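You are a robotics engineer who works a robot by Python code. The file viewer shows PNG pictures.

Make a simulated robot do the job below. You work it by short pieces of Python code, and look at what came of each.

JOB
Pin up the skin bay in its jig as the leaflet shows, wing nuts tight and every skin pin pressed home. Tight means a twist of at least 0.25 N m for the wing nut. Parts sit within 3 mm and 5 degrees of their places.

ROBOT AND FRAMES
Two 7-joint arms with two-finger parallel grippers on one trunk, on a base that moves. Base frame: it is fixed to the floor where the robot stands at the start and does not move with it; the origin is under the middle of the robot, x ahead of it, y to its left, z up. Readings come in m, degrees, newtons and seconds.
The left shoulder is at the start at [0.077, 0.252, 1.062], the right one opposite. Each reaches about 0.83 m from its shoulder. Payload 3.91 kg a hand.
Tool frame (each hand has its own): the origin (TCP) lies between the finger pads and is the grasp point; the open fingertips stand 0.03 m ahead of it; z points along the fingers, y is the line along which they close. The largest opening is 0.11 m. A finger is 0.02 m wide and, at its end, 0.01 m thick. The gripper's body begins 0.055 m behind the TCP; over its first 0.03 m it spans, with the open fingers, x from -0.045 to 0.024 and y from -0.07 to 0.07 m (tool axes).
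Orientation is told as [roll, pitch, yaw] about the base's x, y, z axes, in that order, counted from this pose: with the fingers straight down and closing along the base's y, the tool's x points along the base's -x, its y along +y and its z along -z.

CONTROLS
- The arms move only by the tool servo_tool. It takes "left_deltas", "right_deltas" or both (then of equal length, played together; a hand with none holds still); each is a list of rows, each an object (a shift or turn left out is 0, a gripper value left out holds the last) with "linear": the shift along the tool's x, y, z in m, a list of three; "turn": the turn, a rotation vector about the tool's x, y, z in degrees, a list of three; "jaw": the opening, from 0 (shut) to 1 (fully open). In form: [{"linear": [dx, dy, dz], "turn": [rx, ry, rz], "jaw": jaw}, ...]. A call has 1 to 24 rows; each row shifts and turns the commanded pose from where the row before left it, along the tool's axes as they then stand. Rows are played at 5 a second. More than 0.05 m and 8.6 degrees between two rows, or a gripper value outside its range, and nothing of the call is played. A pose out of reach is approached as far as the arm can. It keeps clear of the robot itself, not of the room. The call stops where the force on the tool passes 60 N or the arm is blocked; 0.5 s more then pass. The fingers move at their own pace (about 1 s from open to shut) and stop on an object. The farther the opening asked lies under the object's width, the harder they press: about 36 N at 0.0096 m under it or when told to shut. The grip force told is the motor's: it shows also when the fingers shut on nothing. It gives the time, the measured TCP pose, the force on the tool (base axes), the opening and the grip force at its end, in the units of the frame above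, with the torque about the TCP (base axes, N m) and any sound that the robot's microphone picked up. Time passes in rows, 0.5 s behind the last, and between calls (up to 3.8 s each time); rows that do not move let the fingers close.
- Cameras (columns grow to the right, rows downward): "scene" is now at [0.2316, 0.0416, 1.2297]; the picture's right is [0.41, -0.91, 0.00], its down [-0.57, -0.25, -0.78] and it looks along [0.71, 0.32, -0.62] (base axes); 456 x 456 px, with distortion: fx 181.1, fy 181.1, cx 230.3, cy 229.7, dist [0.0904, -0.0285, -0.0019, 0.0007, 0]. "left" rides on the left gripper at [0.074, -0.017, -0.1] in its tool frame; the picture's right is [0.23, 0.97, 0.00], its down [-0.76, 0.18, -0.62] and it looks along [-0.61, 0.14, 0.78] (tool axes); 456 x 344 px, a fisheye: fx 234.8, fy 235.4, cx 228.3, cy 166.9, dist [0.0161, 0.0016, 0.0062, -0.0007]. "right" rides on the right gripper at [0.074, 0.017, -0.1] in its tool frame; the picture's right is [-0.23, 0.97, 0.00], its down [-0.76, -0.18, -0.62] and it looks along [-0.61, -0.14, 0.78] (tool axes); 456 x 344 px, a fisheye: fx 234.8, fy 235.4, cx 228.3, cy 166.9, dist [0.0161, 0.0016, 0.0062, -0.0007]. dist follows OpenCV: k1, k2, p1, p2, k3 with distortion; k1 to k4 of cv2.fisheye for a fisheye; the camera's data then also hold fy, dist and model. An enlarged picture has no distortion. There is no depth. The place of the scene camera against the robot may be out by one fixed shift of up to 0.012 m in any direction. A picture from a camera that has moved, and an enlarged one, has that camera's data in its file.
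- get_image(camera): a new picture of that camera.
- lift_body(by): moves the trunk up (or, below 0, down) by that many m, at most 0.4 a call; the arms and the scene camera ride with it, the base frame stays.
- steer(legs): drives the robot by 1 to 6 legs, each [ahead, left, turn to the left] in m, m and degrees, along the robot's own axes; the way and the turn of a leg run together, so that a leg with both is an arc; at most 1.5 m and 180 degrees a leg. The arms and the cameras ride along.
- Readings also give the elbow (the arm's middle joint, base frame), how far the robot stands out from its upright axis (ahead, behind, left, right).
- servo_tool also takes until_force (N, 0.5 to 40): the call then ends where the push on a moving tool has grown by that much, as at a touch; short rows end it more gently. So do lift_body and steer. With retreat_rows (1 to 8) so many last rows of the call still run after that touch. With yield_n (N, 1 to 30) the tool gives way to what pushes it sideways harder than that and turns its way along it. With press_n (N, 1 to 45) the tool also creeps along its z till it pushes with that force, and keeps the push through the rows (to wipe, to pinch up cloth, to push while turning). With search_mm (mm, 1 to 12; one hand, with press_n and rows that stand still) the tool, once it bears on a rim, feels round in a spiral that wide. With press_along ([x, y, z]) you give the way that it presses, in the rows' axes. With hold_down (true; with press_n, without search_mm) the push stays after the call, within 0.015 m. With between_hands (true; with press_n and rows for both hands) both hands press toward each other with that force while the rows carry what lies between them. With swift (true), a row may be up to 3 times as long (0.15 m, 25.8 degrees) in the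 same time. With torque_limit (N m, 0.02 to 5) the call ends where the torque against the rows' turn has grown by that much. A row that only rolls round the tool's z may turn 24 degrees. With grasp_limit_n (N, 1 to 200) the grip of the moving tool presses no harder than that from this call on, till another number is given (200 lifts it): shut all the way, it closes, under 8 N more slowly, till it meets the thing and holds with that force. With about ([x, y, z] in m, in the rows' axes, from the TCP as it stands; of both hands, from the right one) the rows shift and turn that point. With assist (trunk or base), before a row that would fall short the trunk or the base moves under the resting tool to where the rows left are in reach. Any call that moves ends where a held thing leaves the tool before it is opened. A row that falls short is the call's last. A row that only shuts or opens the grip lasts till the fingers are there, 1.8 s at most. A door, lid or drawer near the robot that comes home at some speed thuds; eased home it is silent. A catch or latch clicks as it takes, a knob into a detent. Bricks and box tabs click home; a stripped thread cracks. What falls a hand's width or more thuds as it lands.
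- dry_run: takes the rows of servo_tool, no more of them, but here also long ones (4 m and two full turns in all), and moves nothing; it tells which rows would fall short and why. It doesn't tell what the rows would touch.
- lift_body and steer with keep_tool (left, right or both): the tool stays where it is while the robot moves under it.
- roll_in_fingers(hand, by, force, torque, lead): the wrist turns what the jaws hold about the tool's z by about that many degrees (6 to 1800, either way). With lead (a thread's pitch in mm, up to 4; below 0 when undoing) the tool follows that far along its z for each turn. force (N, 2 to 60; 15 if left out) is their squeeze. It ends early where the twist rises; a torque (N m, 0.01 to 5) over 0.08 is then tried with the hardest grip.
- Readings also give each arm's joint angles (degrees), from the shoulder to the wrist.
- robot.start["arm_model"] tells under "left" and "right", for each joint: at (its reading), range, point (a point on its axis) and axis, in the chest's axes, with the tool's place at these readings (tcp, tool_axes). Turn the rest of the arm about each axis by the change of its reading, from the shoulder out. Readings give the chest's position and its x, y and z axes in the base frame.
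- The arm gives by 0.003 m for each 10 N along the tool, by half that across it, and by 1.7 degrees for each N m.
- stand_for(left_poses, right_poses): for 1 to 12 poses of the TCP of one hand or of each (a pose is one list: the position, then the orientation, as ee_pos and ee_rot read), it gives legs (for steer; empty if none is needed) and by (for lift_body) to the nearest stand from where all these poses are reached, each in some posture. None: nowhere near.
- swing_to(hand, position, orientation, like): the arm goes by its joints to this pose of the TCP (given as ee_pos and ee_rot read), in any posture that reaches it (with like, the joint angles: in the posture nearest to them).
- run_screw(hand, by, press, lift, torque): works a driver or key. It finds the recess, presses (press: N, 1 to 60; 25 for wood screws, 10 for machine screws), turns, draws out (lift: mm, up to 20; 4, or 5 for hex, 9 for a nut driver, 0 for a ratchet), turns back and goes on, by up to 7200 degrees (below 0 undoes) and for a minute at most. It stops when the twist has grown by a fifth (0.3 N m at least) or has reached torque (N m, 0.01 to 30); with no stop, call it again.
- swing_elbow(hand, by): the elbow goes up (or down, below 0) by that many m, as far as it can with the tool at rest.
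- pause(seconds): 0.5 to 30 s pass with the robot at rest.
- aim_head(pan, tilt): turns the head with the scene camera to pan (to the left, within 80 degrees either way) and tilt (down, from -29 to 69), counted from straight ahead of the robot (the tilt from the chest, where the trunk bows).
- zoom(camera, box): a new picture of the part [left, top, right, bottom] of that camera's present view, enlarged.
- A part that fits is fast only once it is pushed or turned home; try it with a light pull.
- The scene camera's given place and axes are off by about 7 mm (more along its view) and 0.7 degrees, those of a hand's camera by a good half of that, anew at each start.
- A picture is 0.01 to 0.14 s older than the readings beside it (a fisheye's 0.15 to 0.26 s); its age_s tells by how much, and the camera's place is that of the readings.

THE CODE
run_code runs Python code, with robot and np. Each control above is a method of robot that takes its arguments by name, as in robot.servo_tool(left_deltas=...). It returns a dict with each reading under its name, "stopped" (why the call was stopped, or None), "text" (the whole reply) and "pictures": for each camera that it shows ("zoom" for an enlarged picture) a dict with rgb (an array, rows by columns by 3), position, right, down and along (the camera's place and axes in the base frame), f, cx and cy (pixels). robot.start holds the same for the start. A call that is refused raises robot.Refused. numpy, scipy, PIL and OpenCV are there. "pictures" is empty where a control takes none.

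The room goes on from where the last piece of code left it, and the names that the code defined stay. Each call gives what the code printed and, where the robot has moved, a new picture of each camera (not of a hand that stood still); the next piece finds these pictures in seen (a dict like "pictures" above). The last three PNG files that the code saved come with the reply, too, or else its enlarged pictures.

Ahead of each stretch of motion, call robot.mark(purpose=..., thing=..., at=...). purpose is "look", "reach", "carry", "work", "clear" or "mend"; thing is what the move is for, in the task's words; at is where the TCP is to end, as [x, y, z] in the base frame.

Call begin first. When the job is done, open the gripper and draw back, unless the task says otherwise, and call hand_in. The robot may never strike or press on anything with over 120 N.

Request:
begin()

```text
The code runs in /workdir/runs/start0.
time_s: 0.0
left_ee_pos: [0.388, 0.1892, 1.0093]
left_ee_rot: [0.0, 0.0, 0.1]
left_ft_force: [0.9, -0.9, 0.5]
left_moment: [0.0, -0.01, 0.0]
left_finger_gap: 0.1101
left_grasp_force: 0.0
left_joint angles: [118.5, 43.1, -58.0, 125.8, 105.9, -115.2, 85.5]
left_elbow: [0.3369, 0.4624, 1.0618]
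right_ee_pos: [0.3272, -0.1634, 1.0584]
right_ee_rot: [0.0, 0.0, -0.1]
right_ft_force: [0.9, -0.1, 0.9]
right_moment: [-0.03, 0.01, -0.01]
right_finger_gap: 0.11
right_grasp_force: 0.0
right_joint angles: [127.5, 37.7, -54.8, 130.4, -59.8, 115.2, -79.0]
right_elbow: [0.3535, -0.4368, 1.1037]
trunk travel left (down, up): [-0.325, 0.189]
robot x, y, heading: [0.0033, 0.0008, 0.0]
stands out: [0.439, 0.311, 0.537, 0.512]
chest position: [0.06, 0.0004, 1.0724]
chest axes: [[0.8457, 0.0, -0.5337], [0.0, 1.0, 0.0], [0.5337, 0.0, 0.8457]]
head pan, tilt: [24.1, 38.5]
at 0 s; pictures: scene, right, left
```

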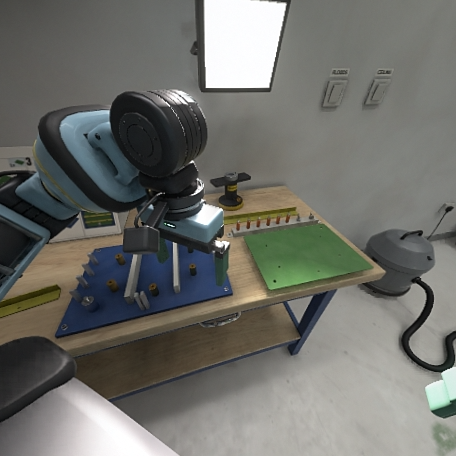

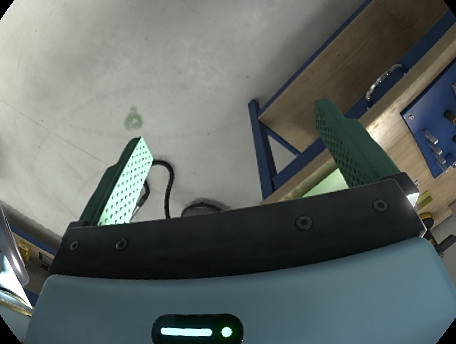

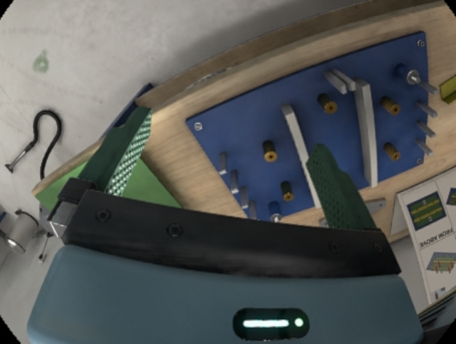

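```python
import json
from PIL import Image
print(robot.start.keys())
for k,v in robot.start['pictures'].items():
    print(k,{a:(b if a!='rgb' else b.shape) for a,b in v.items()})
print(robot.start['arm_model'])
z=robot.zoom(camera='scene',box=[0,130,150,280])
print(z['pictures']['zoom']['rgb'].shape, {a:b for a,b in z['pictures']['zoom'].items() if a!='rgb'})
z=robot.zoom(camera='scene',box=[40,210,240,350])
z=robot.zoom(camera='scene',box=[200,160,400,310])
```

```text
dict_keys(['stopped', 'text', 'time_s', 'left_ee_pos', 'left_ee_rot', 'left_ft_force', 'left_moment', 'left_finger_gap', 'left_grasp_force', 'left_joint angles', 'left_elbow', 'right_ee_pos', 'right_ee_rot', 'right_ft_force', 'right_moment', 'right_finger_gap', 'right_grasp_force', 'right_joint angles', 'right_elbow', 'trunk travel left (down, up)', 'robot x, y, heading', 'stands out', 'chest position', 'chest axes', 'head pan, tilt', 'pictures', 'arm_model'])
scene {'position': array([0.2316, 0.0416, 1.2297]), 'right': array([ 0.4087, -0.9127,  0.    ]), 'down': array([-0.5682, -0.2545, -0.7825]), 'along': array([ 0.7142,  0.3198, -0.6226]), 'f': 181.1, 'cx': 230.3, 'cy': 229.7, 'fy': 181.1, 'dist': array([ 0.0904, -0.0285, -0.0019,  0.0007,  0.    ]), 'model': 'radial', 'age_s': 0.027, 'rgb': (456, 456, 3)}
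right {'position': array([ 0.2531, -0.148 ,  1.16  ]), 'right': array([ 2.287e-01,  9.735e-01, -4.000e-04]), 'down': array([ 0.7607, -0.1785,  0.6241]), 'along': array([ 0.6075, -0.143 , -0.7814]), 'f': 234.8, 'cx': 228.3, 'cy': 166.9, 'fy': 235.4, 'dist': array([ 0.0161,  0.0016,  0.0062, -0.0007]), 'model': 'fisheye', 'age_s': 0.186, 'rgb': (344, 456, 3)}
left {'position': array([0.3147, 0.1718, 1.1099]), 'right': array([-2.284e-01,  9.736e-01, -4.000e-04]), 'down': array([0.7623, 0.1791, 0.6219]), 'along': array([ 0.6055,  0.1418, -0.7831]), 'f': 234.8, 'cx': 228.3, 'cy': 166.9, 'fy': 235.4, 'dist': array([ 0.0161,  0.0016,  0.0062, -0.0007]), 'model': 'fisheye', 'age_s': 0.176, 'rgb': (344, 456, 3)}
{'left': {'at': [118.49, 43.13, -58.03, 125.76, 105.93, -115.17, 85.45], 'range': [[-66.0, 170.0], [-23.0, 147.0], [-147.0, 147.0], [2.0, 144.0], [-164.0, 164.0], [-115.0, 115.0], [-172.0, 172.0]], 'point': [[0.02, 0.182, 0.0], [0.02, 0.252, 0.0], [0.084, 0.3203, 0.0348], [0.2412, 0.461, 0.1381], [0.245, 0.3781, 0.1988], [0.2103, 0.1897, 0.282], [0.2396, 0.1896, 0.2355]], 'axis': [[0.0, -1.0, 0.0], [-0.477, 0.0, 0.8789], [-0.6414, -0.6837, -0.3481], [0.7228, -0.3863, -0.573], [0.1661, 0.9019, -0.3986], [-0.8434, -0.0795, -0.5313], [-0.5331, 0.0006, 0.8461]], 'slides': [False, False, False, False, False, False, False], 'tcp': [0.3116, 0.1896, 0.1213], 'tool_axes': [[-0.8461, -0.0002, -0.5331], [0.0001, 1.0, -0.0006], [0.5331, -0.0006, -0.8461]]}, 'right': {'at': [127.46, 37.67, -54.82, 130.42, -59.77, 115.16, -79.03], 'range': [[-66.0, 170.0], [-23.0, 147.0], [-147.0, 147.0], [2.0, 144.0], [-164.0, 164.0], [-115.0, 115.0], [-172.0, 172.0]], 'point': [[0.02, -0.182, 0.0], [0.02, -0.252, 0.0], [0.0827, -0.313, 0.0481], [0.2305, -0.436, 0.183], [0.2091, -0.35, 0.2351], [0.1314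, -0.1643, 0.291], [0.1607, -0.1644, 0.2445]], 'axis': [[0.0, -1.0, 0.0], [0.6082, 0.0, -0.7938], [0.6283, -0.6112, 0.4814], [-0.7766, -0.456, 0.4346], [-0.3723, 0.8888, 0.2674], [-0.8301, -0.19, -0.5242], [0.534, -0.0004, -0.8455]], 'slides': [False, False, False, False, False, False, False], 'tcp': [0.2328, -0.1644, 0.1304], 'tool_axes': [[-0.8455, 0.0004, -0.534], [0.0005, 1.0, -0.0001], [0.534, -0.0004, -0.8455]]}}
(456, 456, 3) {'position': array([0.2316, 0.0416, 1.2297]), 'right': array([ 0.4087, -0.9127,  0.    ]), 'down': array([-0.5682, -0.2545, -0.7825]), 'along': array([ 0.7142,  0.3198, -0.6226]), 'f': 568.2, 'cx': 687.7, 'cy': 301.0, 'age_s': 0.027}
at 0 s; pictures: 002_zoom.png, 003_zoom.png, 004_zoom.png
```

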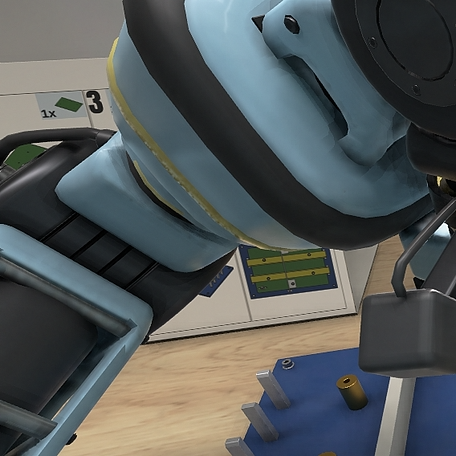

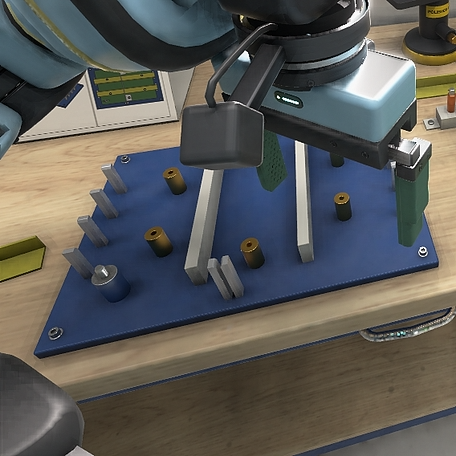

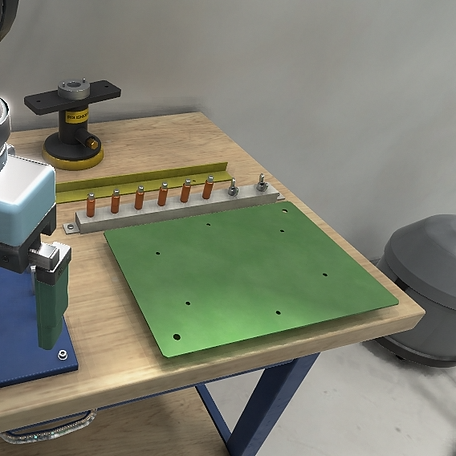

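```python
z=robot.zoom(camera='left',box=[356,150,456,320])
print(z['pictures']['zoom']['rgb'].shape, {a:b for a,b in z['pictures']['zoom'].items() if a!='rgb'})
z=robot.zoom(camera='left',box=[290,20,456,200])
z=robot.zoom(camera='left',box=[180,80,340,240])
```

```text
(456, 456, 3) {'position': array([0.3147, 0.1718, 1.1099]), 'right': array([-2.284e-01,  9.736e-01, -4.000e-04]), 'down': array([0.7623, 0.1791, 0.6219]), 'along': array([ 0.6055,  0.1418, -0.7831]), 'f': 202.8, 'cx': 20.9, 'cy': 20.9, 'age_s': 0.176}
at 0 s; pictures: 005_zoom.png, 006_zoom.png, 007_zoom.png
```

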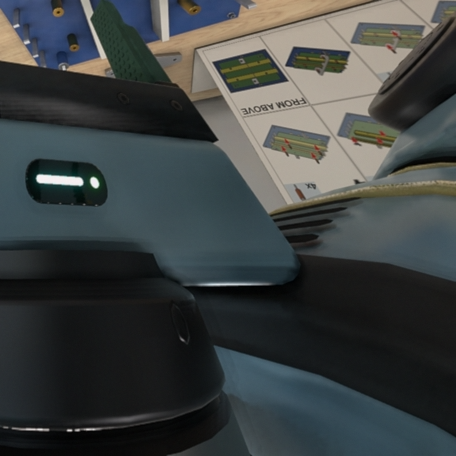

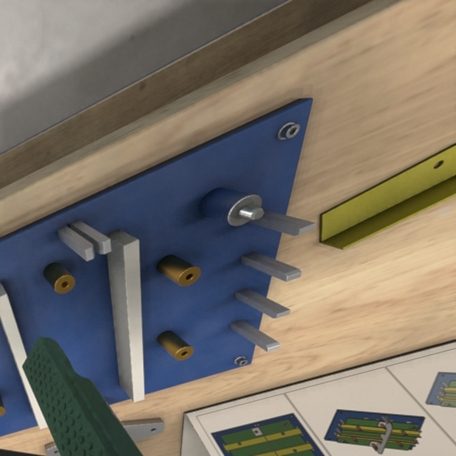

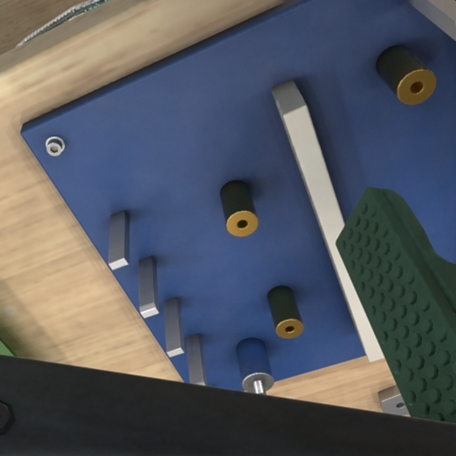

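```python
import cv2
from scipy.spatial.transform import Rotation as Rot
np.set_printoptions(precision=4,suppress=True,linewidth=160)
def ray(p,u,v):
    f=p['f']; fy=p.get('fy',f)
    K=np.array([[f,0,p['cx']],[0,fy,p['cy']],[0,0,1.]])
    pt=np.array([[[u,v]]],float)
    m=p.get('model')
    if m=='fisheye':
        x,y=cv2.fisheye.undistortPoints(pt,K,np.array(p['dist'],float).reshape(4,1))[0,0]
    elif m=='radial':
        x,y=cv2.undistortPointsIter(pt,K,np.array(p['dist'],float),None,None,(3,100,1e-9))[0,0]
    else:
        x,y=(u-p['cx'])/f,(v-p['cy'])/fy
    d=x*np.array(p['right'])+y*np.array(p['down'])+np.array(p['along'])
    return np.array(p['position'],float),d/np.linalg.norm(d)
def proj(p,X):
    X=np.atleast_2d(np.array(X,float))-p['position']
    c=np.stack([X@p['right'],X@p['down'],X@p['along']],1)
    f=p['f']; fy=p.get('fy',f)
    K=np.array([[f,0,p['cx']],[0,fy,p['cy']],[0,0,1.]])
    m=p.get('model')
    if m=='fisheye':
        r=np.hypot(c[:,0],c[:,1]); th=np.arctan2(r,c[:,2]); k=p['dist']
        td=th*(1+k[0]*th**2+k[1]*th**4+k[2]*th**6+k[3]*th**8)
        s=td/np.maximum(r,1e-9)
        o=np.stack([f*c[:,0]*s+p['cx'],fy*c[:,1]*s+p['cy']],1)
    elif m=='radial':
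        o=cv2.projectPoints(c,np.zeros(3),np.zeros(3),K,np.array(p['dist'],float))[0][:,0]
    else:
        o=np.stack([f*c[:,0]/c[:,2]+p['cx'],fy*c[:,1]/c[:,2]+p['cy']],1)
    return o
def onz(p,u,v,z):
    o,d=ray(p,u,v); return o+d*(z-o[2])/d[2]
def tri(*obs):
    A=np.zeros((3,3));b=np.zeros(3);rs=[ray(*o) for o in obs]
    for o,d in rs:
        M=np.eye(3)-np.outer(d,d);A+=M;b+=M@o
    X=np.linalg.solve(A,b)
    return X,[round(float(np.linalg.norm(np.cross(X-o,d))),4) for o,d in rs]
def zm(cam,box):
    return robot.zoom(camera=cam,box=[int(b) for b in box])['pictures']['zoom']
S0=robot.start['pictures']['scene'];L0=robot.start['pictures']['left']
sa=zm('scene',[40,210,240,350]); la=zm('left',[290,20,456,200]); lb=zm('left',[180,80,340,240])
print('screw FL',tri((sa,55.5,333),(la,289,130)))
print('screw FR',tri((sa,423,252),(lb,55,146)))
print('screw BL',tri((sa,125,160),(la,240,361)))
print('bush',tri((sa,155,234),(la,193,276)))
print('bush',tri((sa,343,197),(lb,242,223)))
print('stud',tri((sa,100,269),(la,259,214)))
```

```text
screw FL (array([0.2598, 0.4288, 0.8289]), [0.0023, 0.0023])
screw FR (array([0.4862, 0.1667, 0.8042]), [0.0011, 0.0011])
screw BL (array([0.4289, 0.549 , 0.8448]), [0.0012, 0.0012])
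bush (array([0.3574, 0.399 , 0.8719]), [0.0044, 0.0044])
bush (array([0.5097, 0.2869, 0.8122]), [0.0002, 0.0002])
stud (array([0.3098, 0.41  , 0.8728]), [0.0035, 0.0035])
at 0 s; pictures: 008_zoom.png, 009_zoom.png, 010_zoom.png
```

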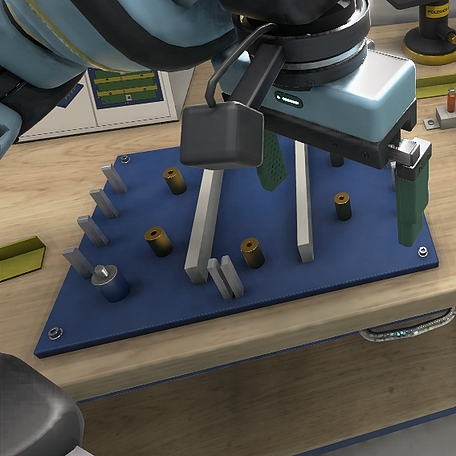

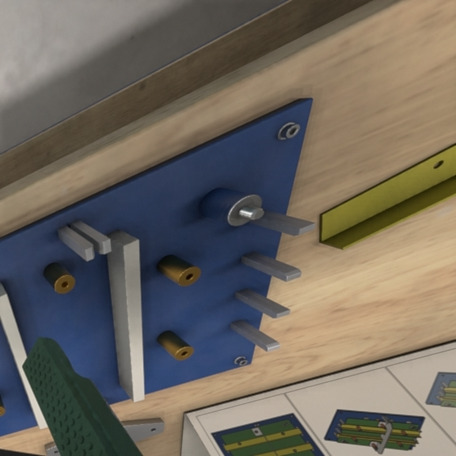

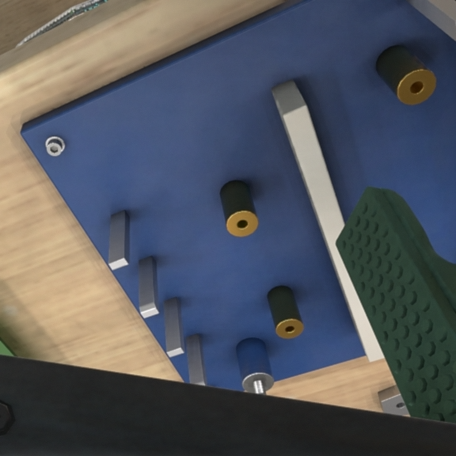

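```python
for z in (0.78,0.8,0.82):
    print(z,[onz(S0,u,v,z)[:2] for u,v in [(385,271),(76,350),(285,186)]], [onz(sa,u,v,z+0.012)[:2] for u,v in [(55.5,333),(423,252),(125,160)]])
robot.mark(purpose='look',thing='bench and leaflet',at=[0.388,0.189,1.009])
r=robot.aim_head(pan=62,tilt=36)
print(r['text'])
```

```text
0.78 [array([ 0.7543, -0.2292]), array([0.2429, 0.4024]), array([1.2318, 0.1533])] [array([0.2625, 0.4611]), array([0.4923, 0.1702]), array([0.4547, 0.6168])]
0.8 [array([ 0.731 , -0.2172]), array([0.2424, 0.3864]), array([1.1873, 0.1484])] [array([0.261, 0.442]), array([0.4803, 0.1643]), array([0.4445, 0.5905])]
0.82 [array([ 0.7078, -0.2051]), array([0.2419, 0.3703]), array([1.1428, 0.1434])] [array([0.2596, 0.4228]), array([0.4684, 0.1585]), array([0.4343, 0.5642])]
time_s: 1.4
left_ee_pos: [0.388, 0.1892, 1.0093]
left_ee_rot: [0.0, 0.0, 0.1]
left_ft_force: [-0.2, -0.2, -0.2]
left_moment: [0.0, 0.01, 0.0]
left_finger_gap: 0.1101
left_grasp_force: 0.1
left_joint angles: [118.5, 43.1, -58.0, 125.8, 105.9, -115.2, 85.5]
left_elbow: [0.3369, 0.4624, 1.0618]
right_ee_pos: [0.3272, -0.1634, 1.0584]
right_ee_rot: [0.0, 0.0, -0.1]
right_ft_force: [0.0, -0.1, 0.0]
right_moment: [-0.01, 0.01, 0.02]
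right_finger_gap: 0.11
right_grasp_force: 0.1
right_joint angles: [127.5, 37.7, -54.8, 130.4, -59.8, 115.2, -79.0]
right_elbow: [0.3535, -0.4368, 1.1037]
trunk travel left (down, up): [-0.325, 0.189]
robot x, y, heading: [0.0033, 0.0008, 0.0]
stands out: [0.439, 0.311, 0.537, 0.512]
chest position: [0.06, 0.0004, 1.0724]
chest axes: [[0.8457, 0.0, -0.5336], [0.0, 1.0, 0.0], [0.5336, 0.0, 0.8457]]
head pan, tilt: [61.9, 36.0]
at 1 s; pictures: scene
```

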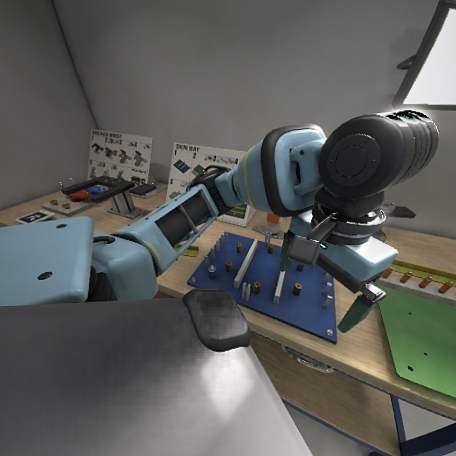

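```python
robot.mark(purpose='look',thing='leaflet and jig',at=[0.183,0.391,1.009])
r=robot.steer(legs=[[0,0,39]])
print(r['text'])
r=robot.aim_head(pan=0,tilt=42)
print(r['text'])
```

```text
time_s: 3.7
left_ee_pos: [0.1871, 0.389, 1.0087]
left_ee_rot: [0.1, -0.1, 38.4]
left_ft_force: [0.1, 0.6, -0.5]
left_moment: [0.0, 0.01, -0.02]
left_finger_gap: 0.1101
left_grasp_force: 0.0
left_joint angles: [118.5, 43.1, -58.0, 125.8, 105.9, -115.2, 85.4]
left_elbow: [-0.022, 0.5731, 1.0623]
right_ee_pos: [0.3573, 0.0753, 1.0593]
right_ee_rot: [0.1, 0.0, 38.4]
right_ft_force: [-0.4, 0.0, -0.6]
right_moment: [0.02, -0.01, 0.01]
right_finger_gap: 0.11
right_grasp_force: 0.2
right_joint angles: [127.5, 37.7, -54.8, 130.4, -59.8, 115.2, -79.0]
right_elbow: [0.5461, -0.122, 1.1037]
trunk travel left (down, up): [-0.325, 0.189]
robot x, y, heading: [-0.0018, -0.0008, 38.6]
stands out: [0.439, 0.311, 0.537, 0.513]
chest position: [0.0465, 0.0367, 1.0731]
chest axes: [[0.6621, 0.5262, -0.5337], [-0.6221, 0.7829, 0.0002], [0.4179, 0.3319, 0.8457]]
head pan, tilt: [61.9, 36.0]
time_s: 5.4
left_ee_pos: [0.1868, 0.3892, 1.0087]
left_ee_rot: [0.1, -0.1, 38.4]
left_ft_force: [0.3, -1.1, 0.2]
left_moment: [0.0, -0.01, -0.01]
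left_finger_gap: 0.1101
left_grasp_force: 0.1
left_joint angles: [118.5, 43.1, -58.0, 125.8, 105.9, -115.2, 85.5]
left_elbow: [-0.0209, 0.5693, 1.0586]
right_ee_pos: [0.3572, 0.0755, 1.0593]
right_ee_rot: [0.0, 0.0, 38.5]
right_ft_force: [-0.7, 0.1, -0.3]
right_moment: [-0.03, -0.01, 0.02]
right_finger_gap: 0.11
right_grasp_force: 0.0
right_joint angles: [127.5, 37.7, -54.8, 130.4, -59.8, 115.2, -79.0]
right_elbow: [0.5461, -0.122, 1.1037]
trunk travel left (down, up): [-0.325, 0.189]
robot x, y, heading: [-0.0018, -0.0008, 38.6]
stands out: [0.439, 0.311, 0.537, 0.512]
chest position: [0.0463, 0.0369, 1.0731]
chest axes: [[0.6619, 0.5264, -0.5337], [-0.6224, 0.7827, 0.0], [0.4177, 0.3322, 0.8457]]
head pan, tilt: [0.0, 42.0]
at 5 s; pictures: scene, right, left
```

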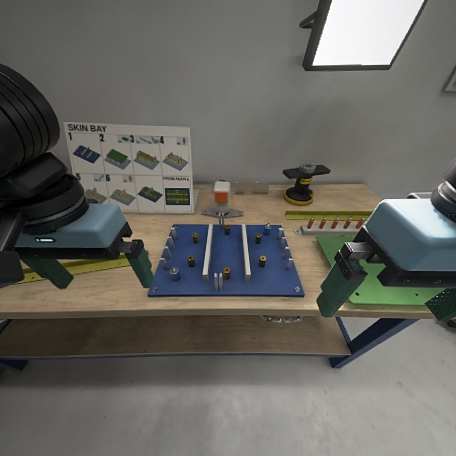

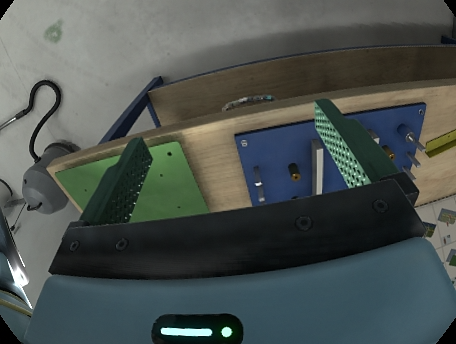

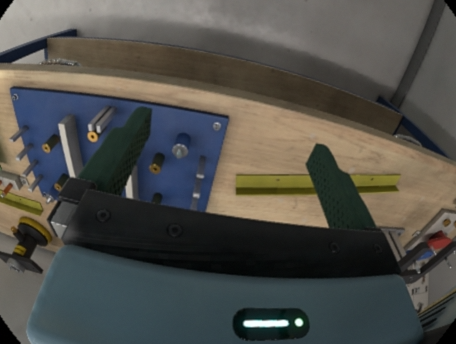

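```python
def save(p,name,s=2):
    a=p['rgb'] if isinstance(p,dict) else p
    im=Image.fromarray(np.asarray(a).astype(np.uint8)); im=im.resize((int(im.width*s),int(im.height*s)),Image.LANCZOS); im.save(name)
S1=seen['scene'];L1=seen['left'];R1=seen['right']
a=zm('scene',[62,115,138,191]);save(a,'a.png')
b=zm('scene',[125,115,201,191]);save(b,'b.png')
c=zm('scene',[125,155,201,231]);save(c,'c.png')
```

```text
at 5 s; pictures: a.png, b.png, c.png
```

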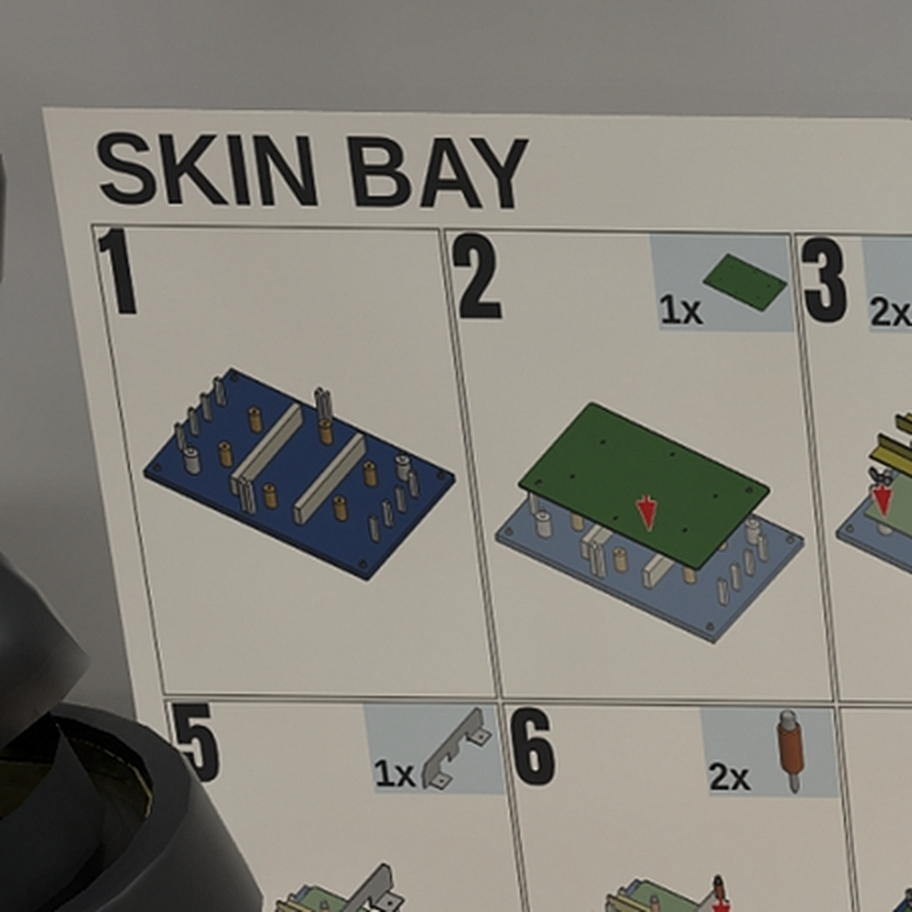

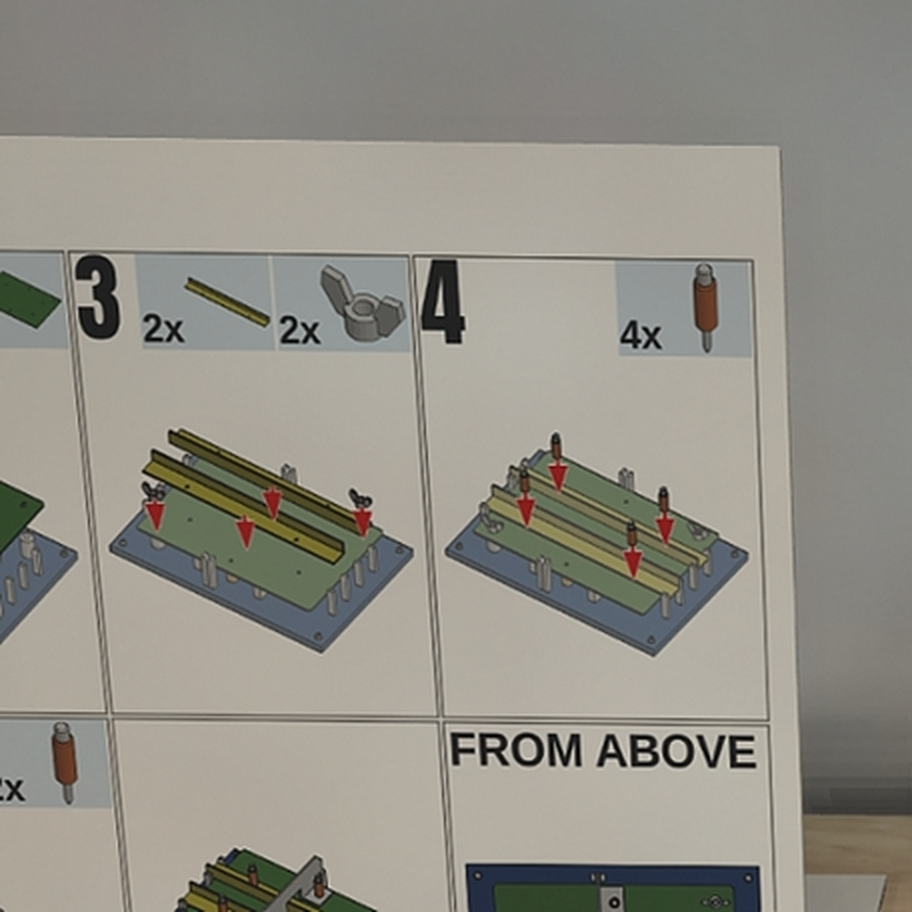

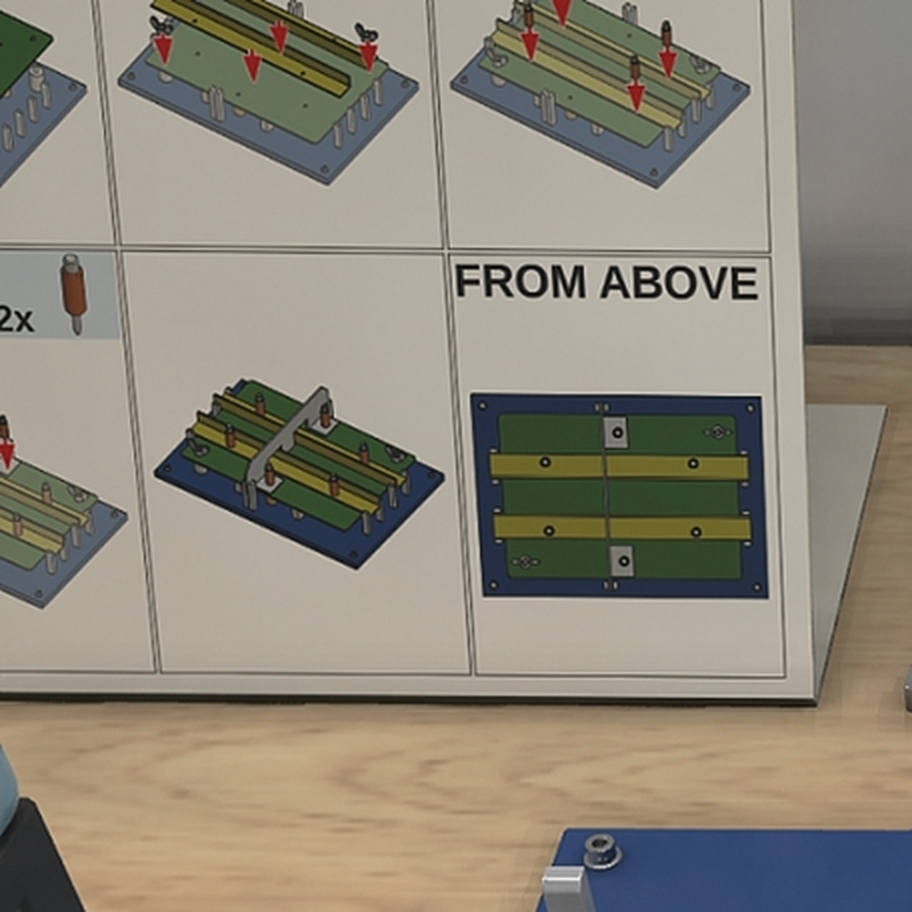

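```python
a=zm('scene',[75,170,135,220]);save(a,'a.png')
b=zm('scene',[132,140,167,175]);save(b,'b.png')
c=zm('scene',[160,178,198,216]);save(c,'c.png')
```

```text
at 5 s; pictures: a.png, b.png, c.png
```

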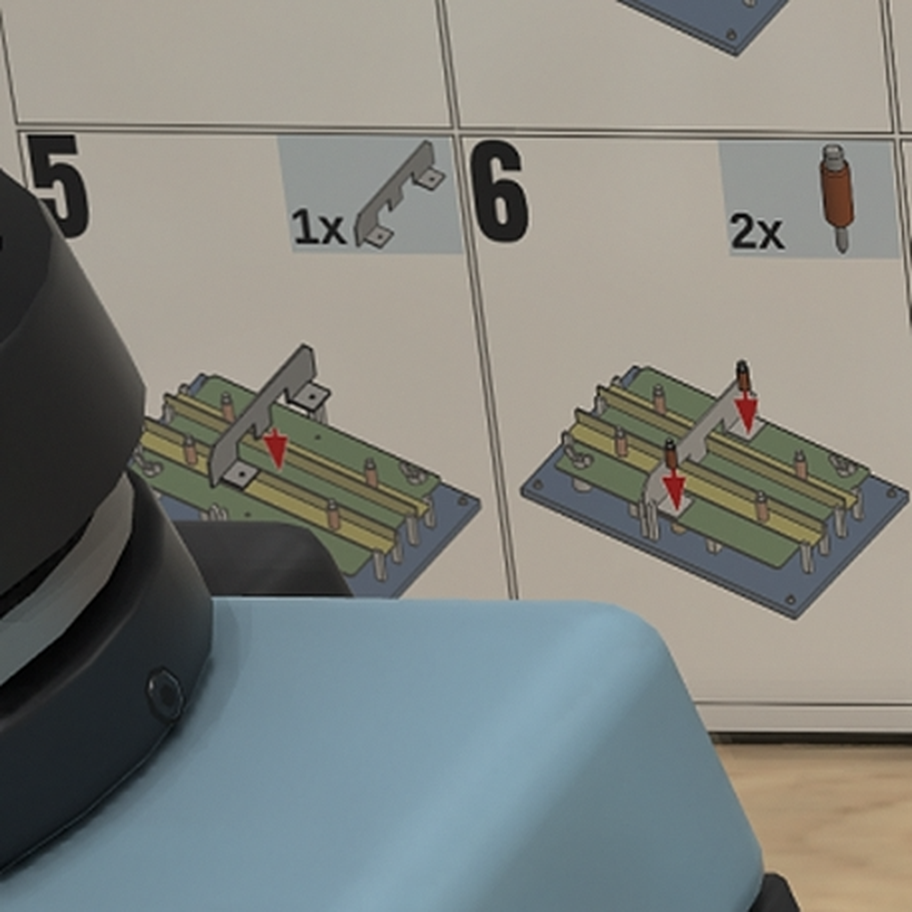

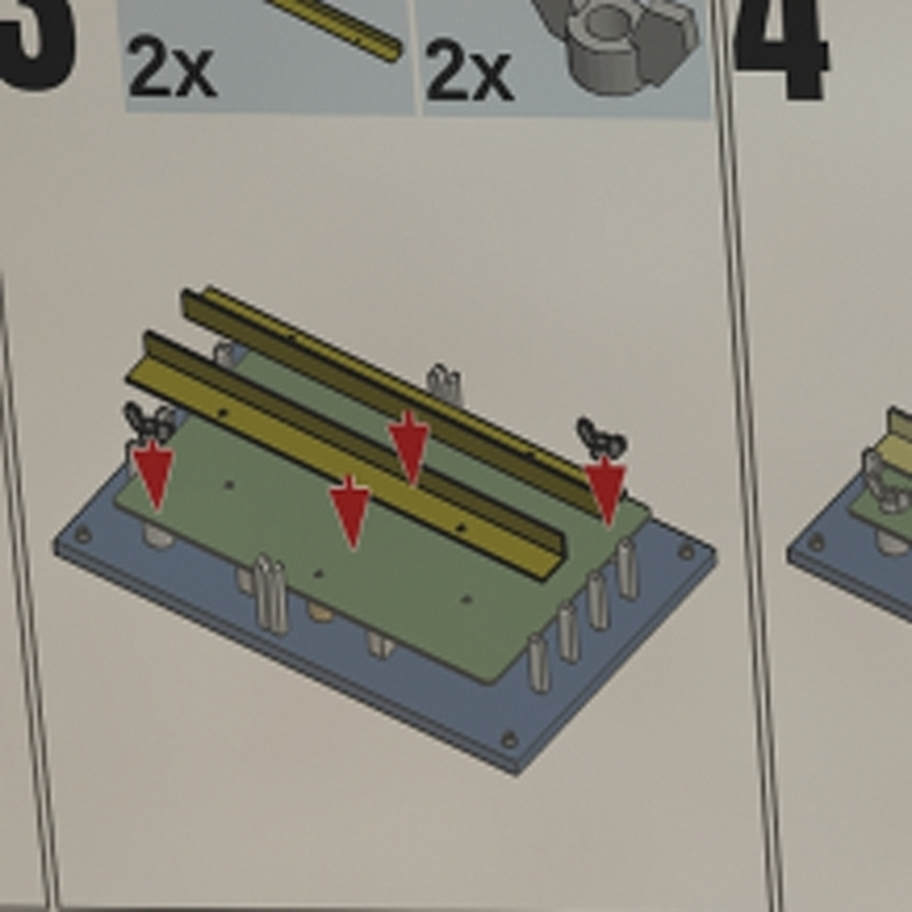

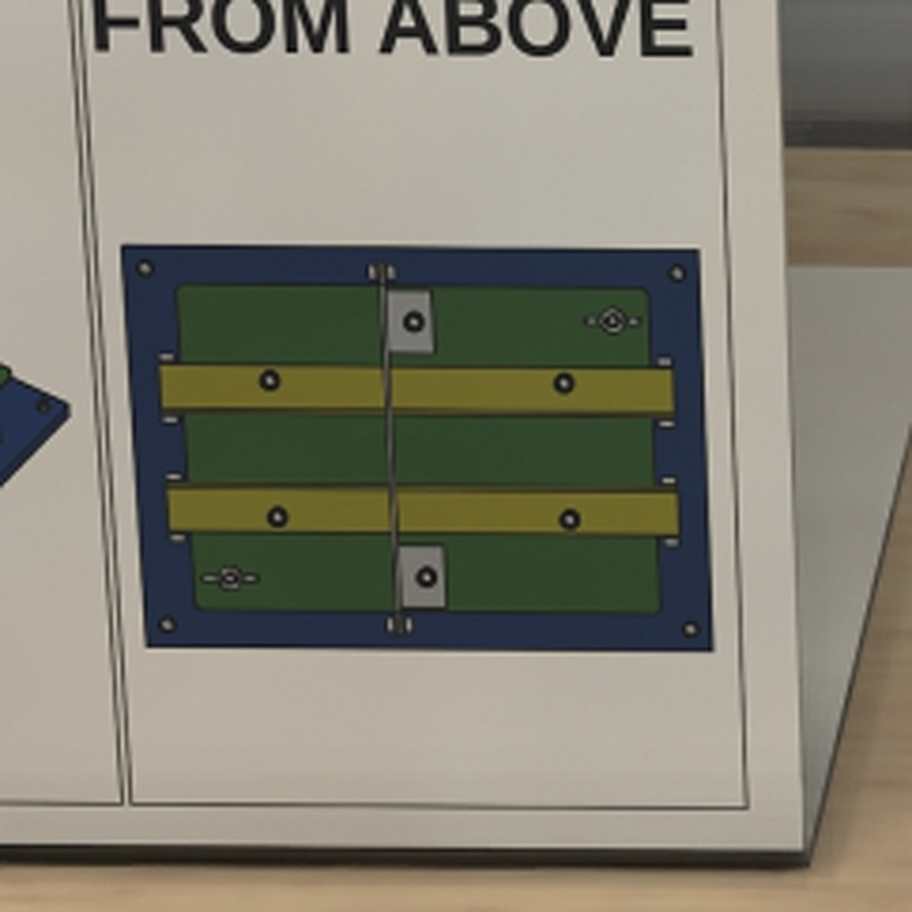

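```python
a=zm('scene',[140,175,315,350]);save(a,'a.png')
b=zm('scene',[190,170,266,246]);save(b,'b.png')
c=zm('scene',[280,185,380,285]);save(c,'c.png')
```

```text
at 5 s; pictures: a.png, b.png, c.png
```

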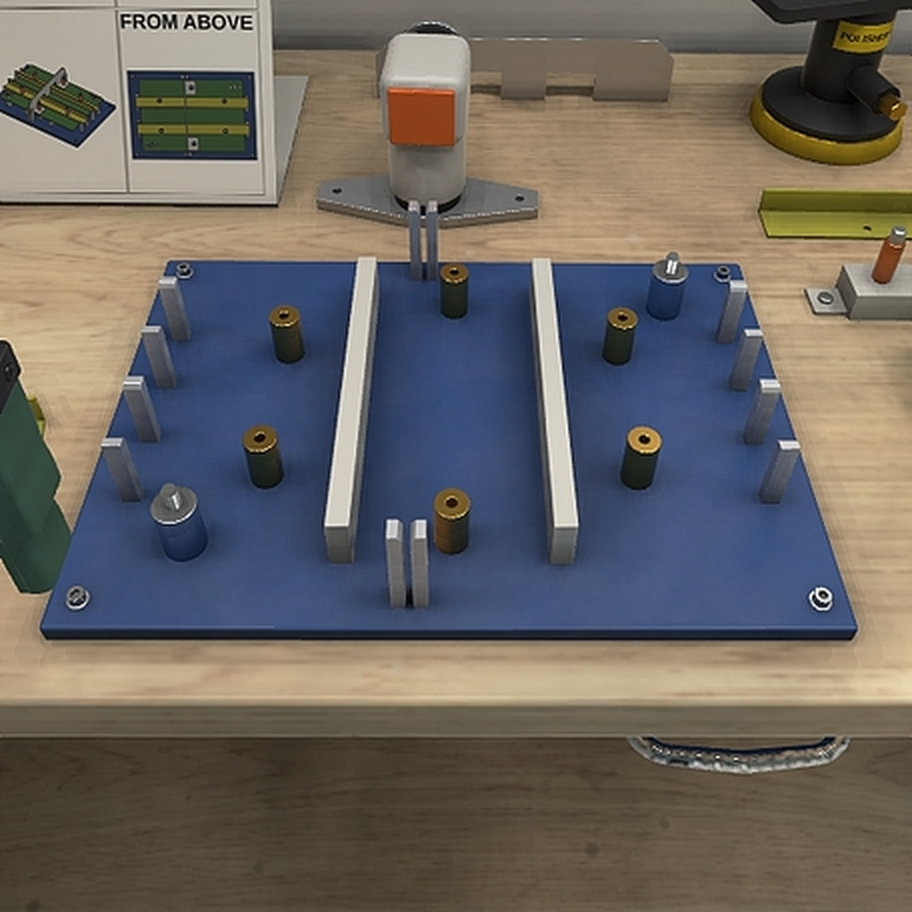

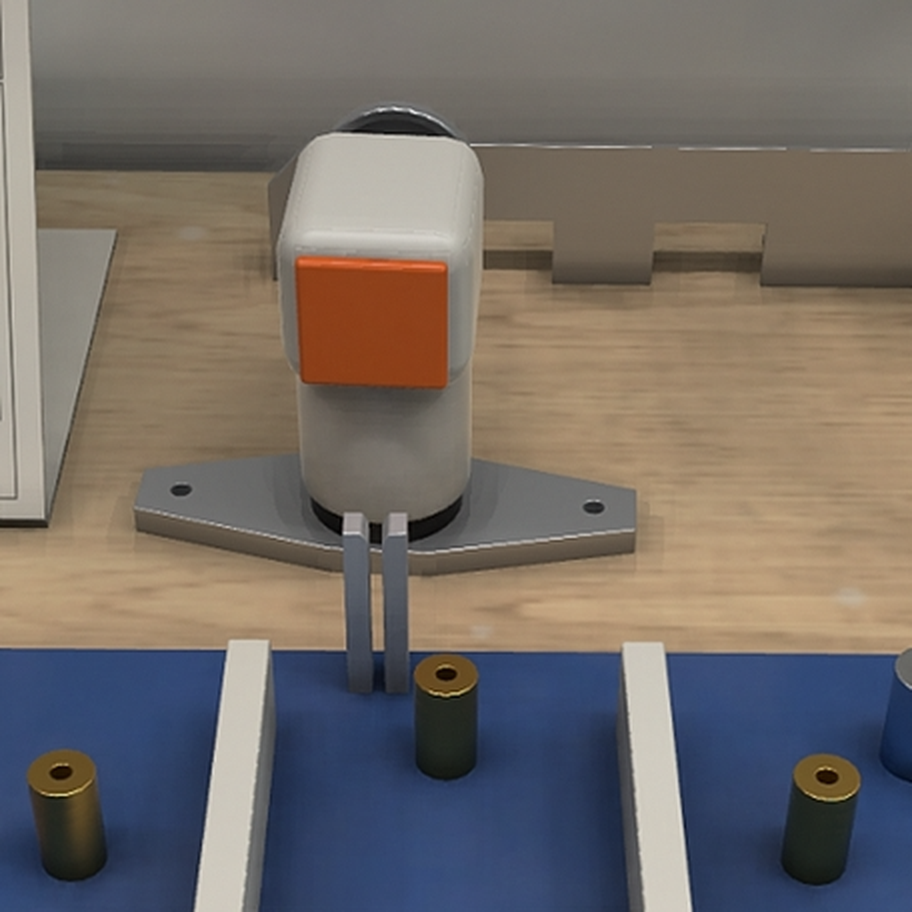

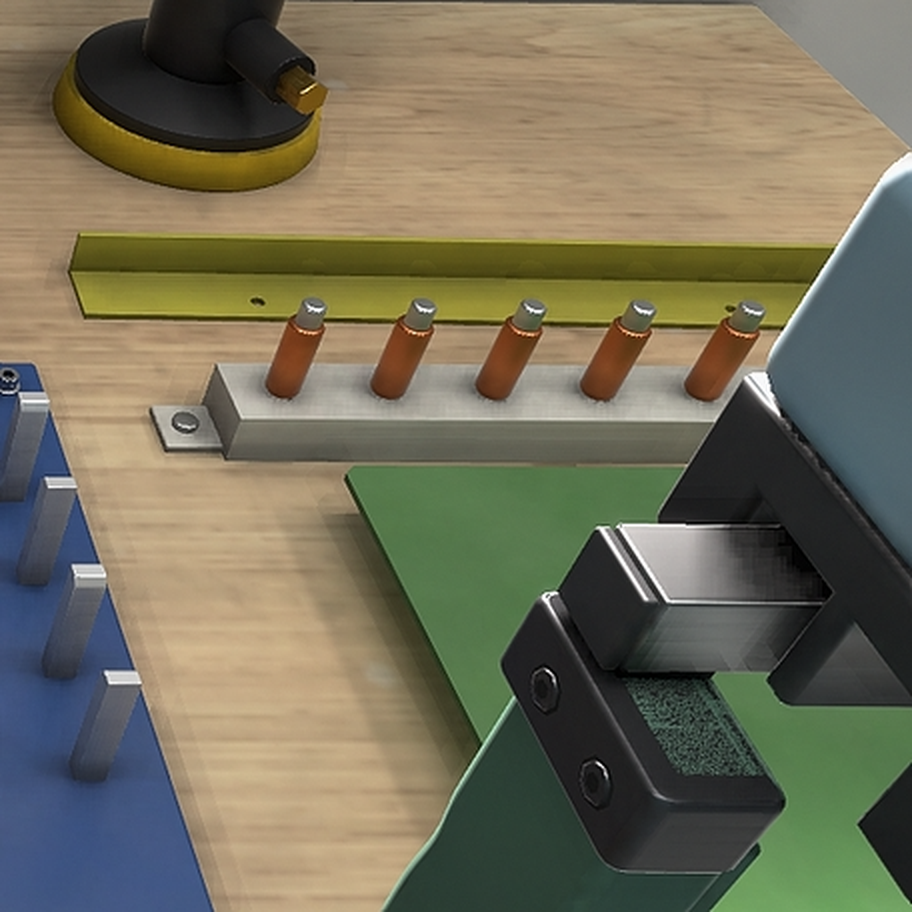

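```python
s1j=zm('scene',[140,175,315,350])
l1j=zm('left',[0,60,240,300]);save(l1j,'a.png')
r1j=zm('right',[230,70,440,280]);save(r1j,'b.png')
r1s=zm('right',[40,90,230,280]);save(r1s,'c.png')
print({k:v for k,v in l1j.items() if k!='rgb'})
import os;print(sorted(os.listdir('.')))
print(Image.open('004_zoom.png').info)
```

```text
{'position': array([0.1388, 0.3314, 1.1096]), 'right': array([-0.784 ,  0.6208, -0.0007]), 'down': array([0.4858, 0.6142, 0.6219]), 'along': array([ 0.3865,  0.4873, -0.7831]), 'f': 265.2, 'cx': 441.0, 'cy': 196.4, 'age_s': 0.152}
['.link', '.mark', '.new', '.shown', 'a.png', 'b.png', 'c.png', 'now.json', 'pics', 'printed.txt']
Traceback (most recent call last):
  File "code9", line 8, in <module>
    print(Image.open('004_zoom.png').info)
          ~~~~~~~~~~^^^^^^^^^^^^^^^^
FileNotFoundError: [Errno 2] No such file or directory: '004_zoom.png'
at 5 s; pictures: a.png, b.png, c.png
```

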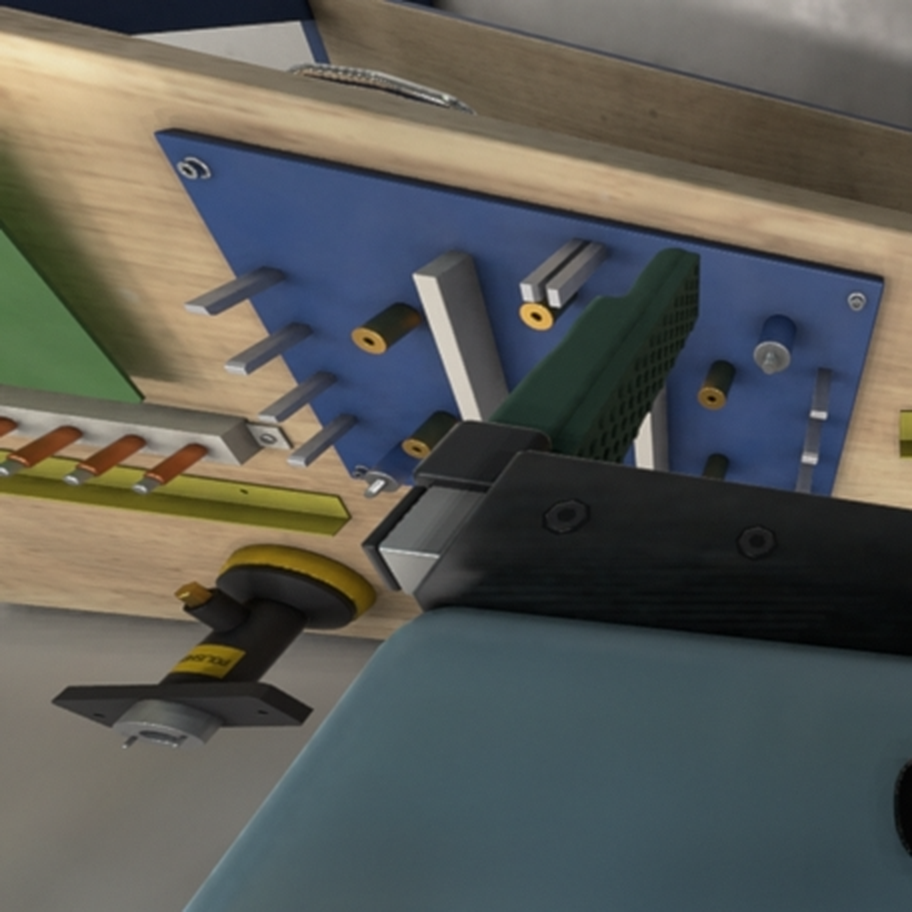

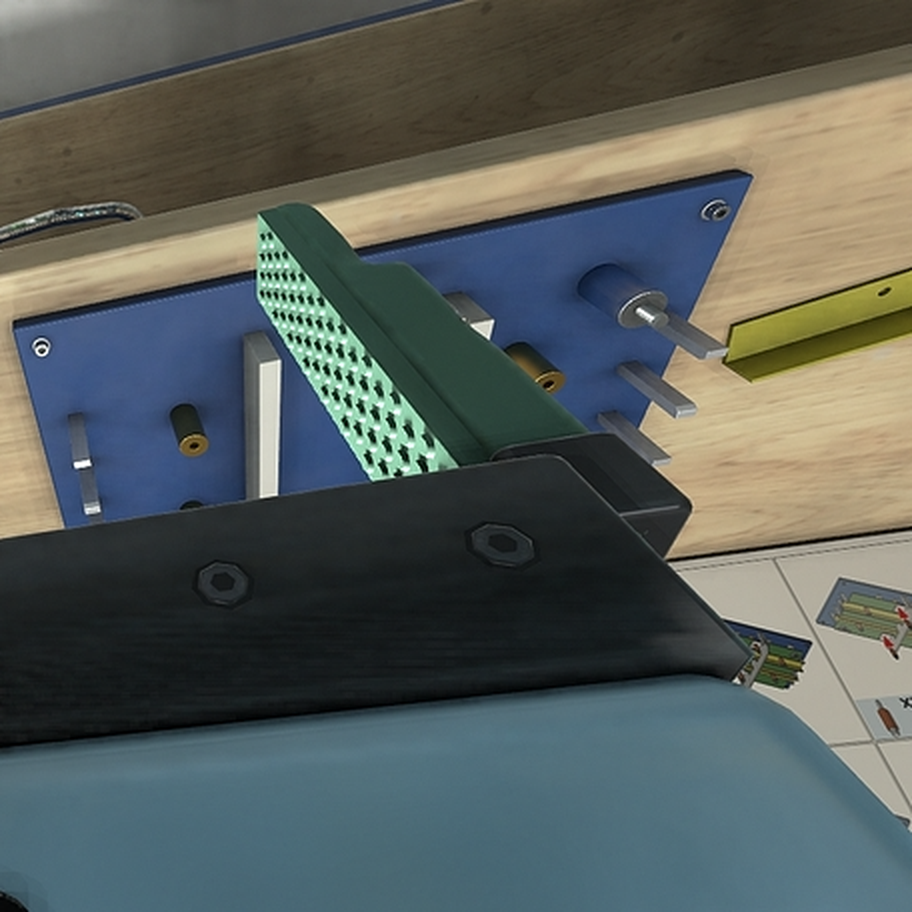

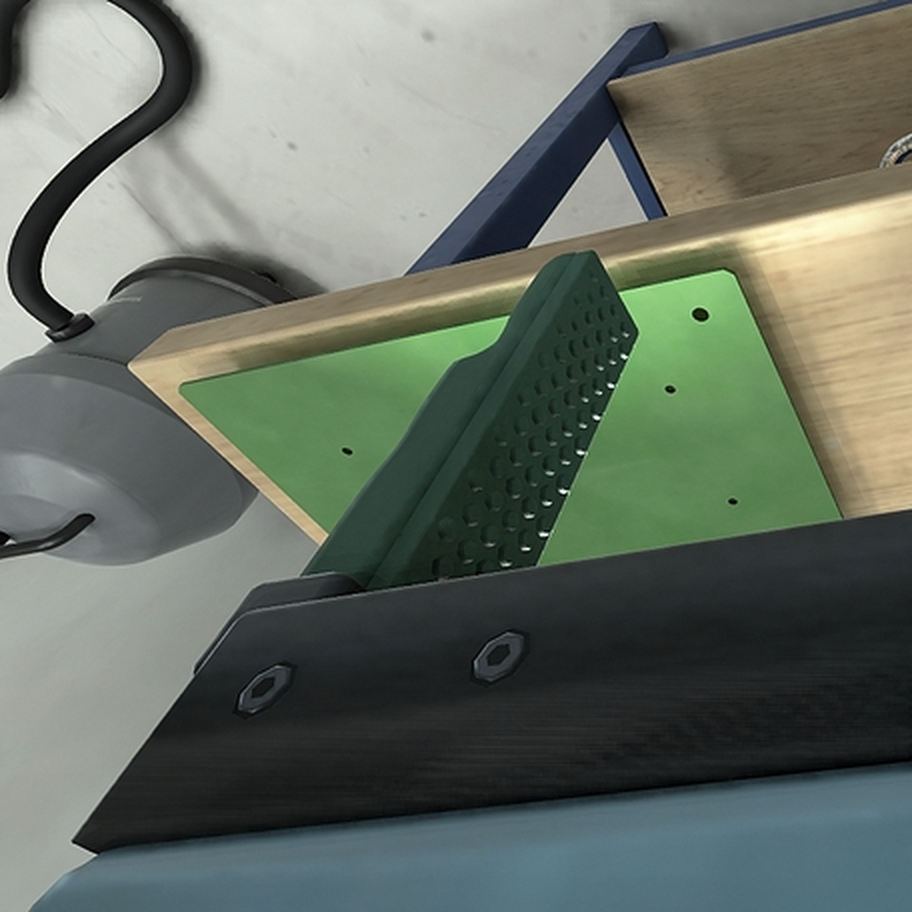

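```python
print(sorted(os.listdir('pics'))[:40])
H=np.radians(38.6)
RW=Rot.from_euler('z',H).as_matrix()   # work->base
def W(X): return np.asarray(X,float)@RW
def B(X): return np.asarray(X,float)@RW.T
def h(p,u,v,s=2): return (p,(u+0.5)/s-0.5,(v+0.5)/s-0.5)
def T(*o):
    X,e=tri(*o); return W(X),e
print('screwFL',T(h(s1j,77,596),h(l1j,856,300),h(r1j,717,211)))
print('screwFR',T(h(s1j,822,597),h(l1j,188,168),h(r1j,41,348)))
print('bush FR',T(h(s1j,644,439),h(l1j,369,340),h(r1j,193,445)))
print('bush FL',T(h(s1j,260,438),h(l1j,712,398),h(r1j,548,382)))
print('bush FM',T(h(s1j,452,502),h(l1j,537,316)))
print('bush BR',T(h(s1j,622,317),h(l1j,417,447)))
print('studFL',T(h(s1j,170,489),h(l1j,771,367),h(r1j,660,321)))
print('studBR',T(h(s1j,673,256),h(l1j,369,492)))
print('plate FL',T(h(s1j,40,628),h(l1j,883,282),h(r1j,752,177)))
print('plate FR',T(h(s1j,857,628),h(l1j,155,134),h(r1j,13,329)))
```

```text
['000_left.json', '000_left.png', '000_right.json', '000_right.png', '000_scene.json', '000_scene.png', '001_left.json', '001_left.png', '001_right.json', '001_right.png', '001_scene.json', '001_scene.png', '002_zoom.json', '002_zoom.png', '003_zoom.json', '003_zoom.png', '004_zoom.json', '004_zoom.png', '005_zoom.json', '005_zoom.png', '006_zoom.json', '006_zoom.png', '007_zoom.json', '007_zoom.png', '008_zoom.json', '008_zoom.png', '009_zoom.json', '009_zoom.png', '010_zoom.json', '010_zoom.png', '012_left.json', '012_left.png', '012_right.json', '012_right.png', '012_scene.json', '012_scene.png', '015_left.json', '015_left.png', '015_right.json', '015_right.png']
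screwFL (array([0.4745, 0.1891, 0.8156]), [0.006, 0.003, 0.0034])
screwFR (array([ 0.4783, -0.1702,  0.8113]), [0.0032, 0.0019, 0.0022])
bush FR (array([ 0.5529, -0.0898,  0.8389]), [0.0019, 0.0014, 0.0006])
bush FL (array([0.5499, 0.1108, 0.8418]), [0.0051, 0.0027, 0.0029])
bush FM (array([0.5169, 0.0082, 0.8337]), [0.0008, 0.0008])
bush BR (array([ 0.6431, -0.0887,  0.8392]), [0.0021, 0.0021])
studFL (array([0.5085, 0.1459, 0.8542]), [0.0065, 0.0033, 0.0036])
studBR (array([ 0.6823, -0.1223,  0.8532]), [0.0027, 0.0027])
plate FL (array([0.4608, 0.2031, 0.8116]), [0.006, 0.0031, 0.0033])
plate FR (array([ 0.4657, -0.1849,  0.8047]), [0.0032, 0.0021, 0.0024])
at 5 s; pictures: none, as the robot has not moved
```

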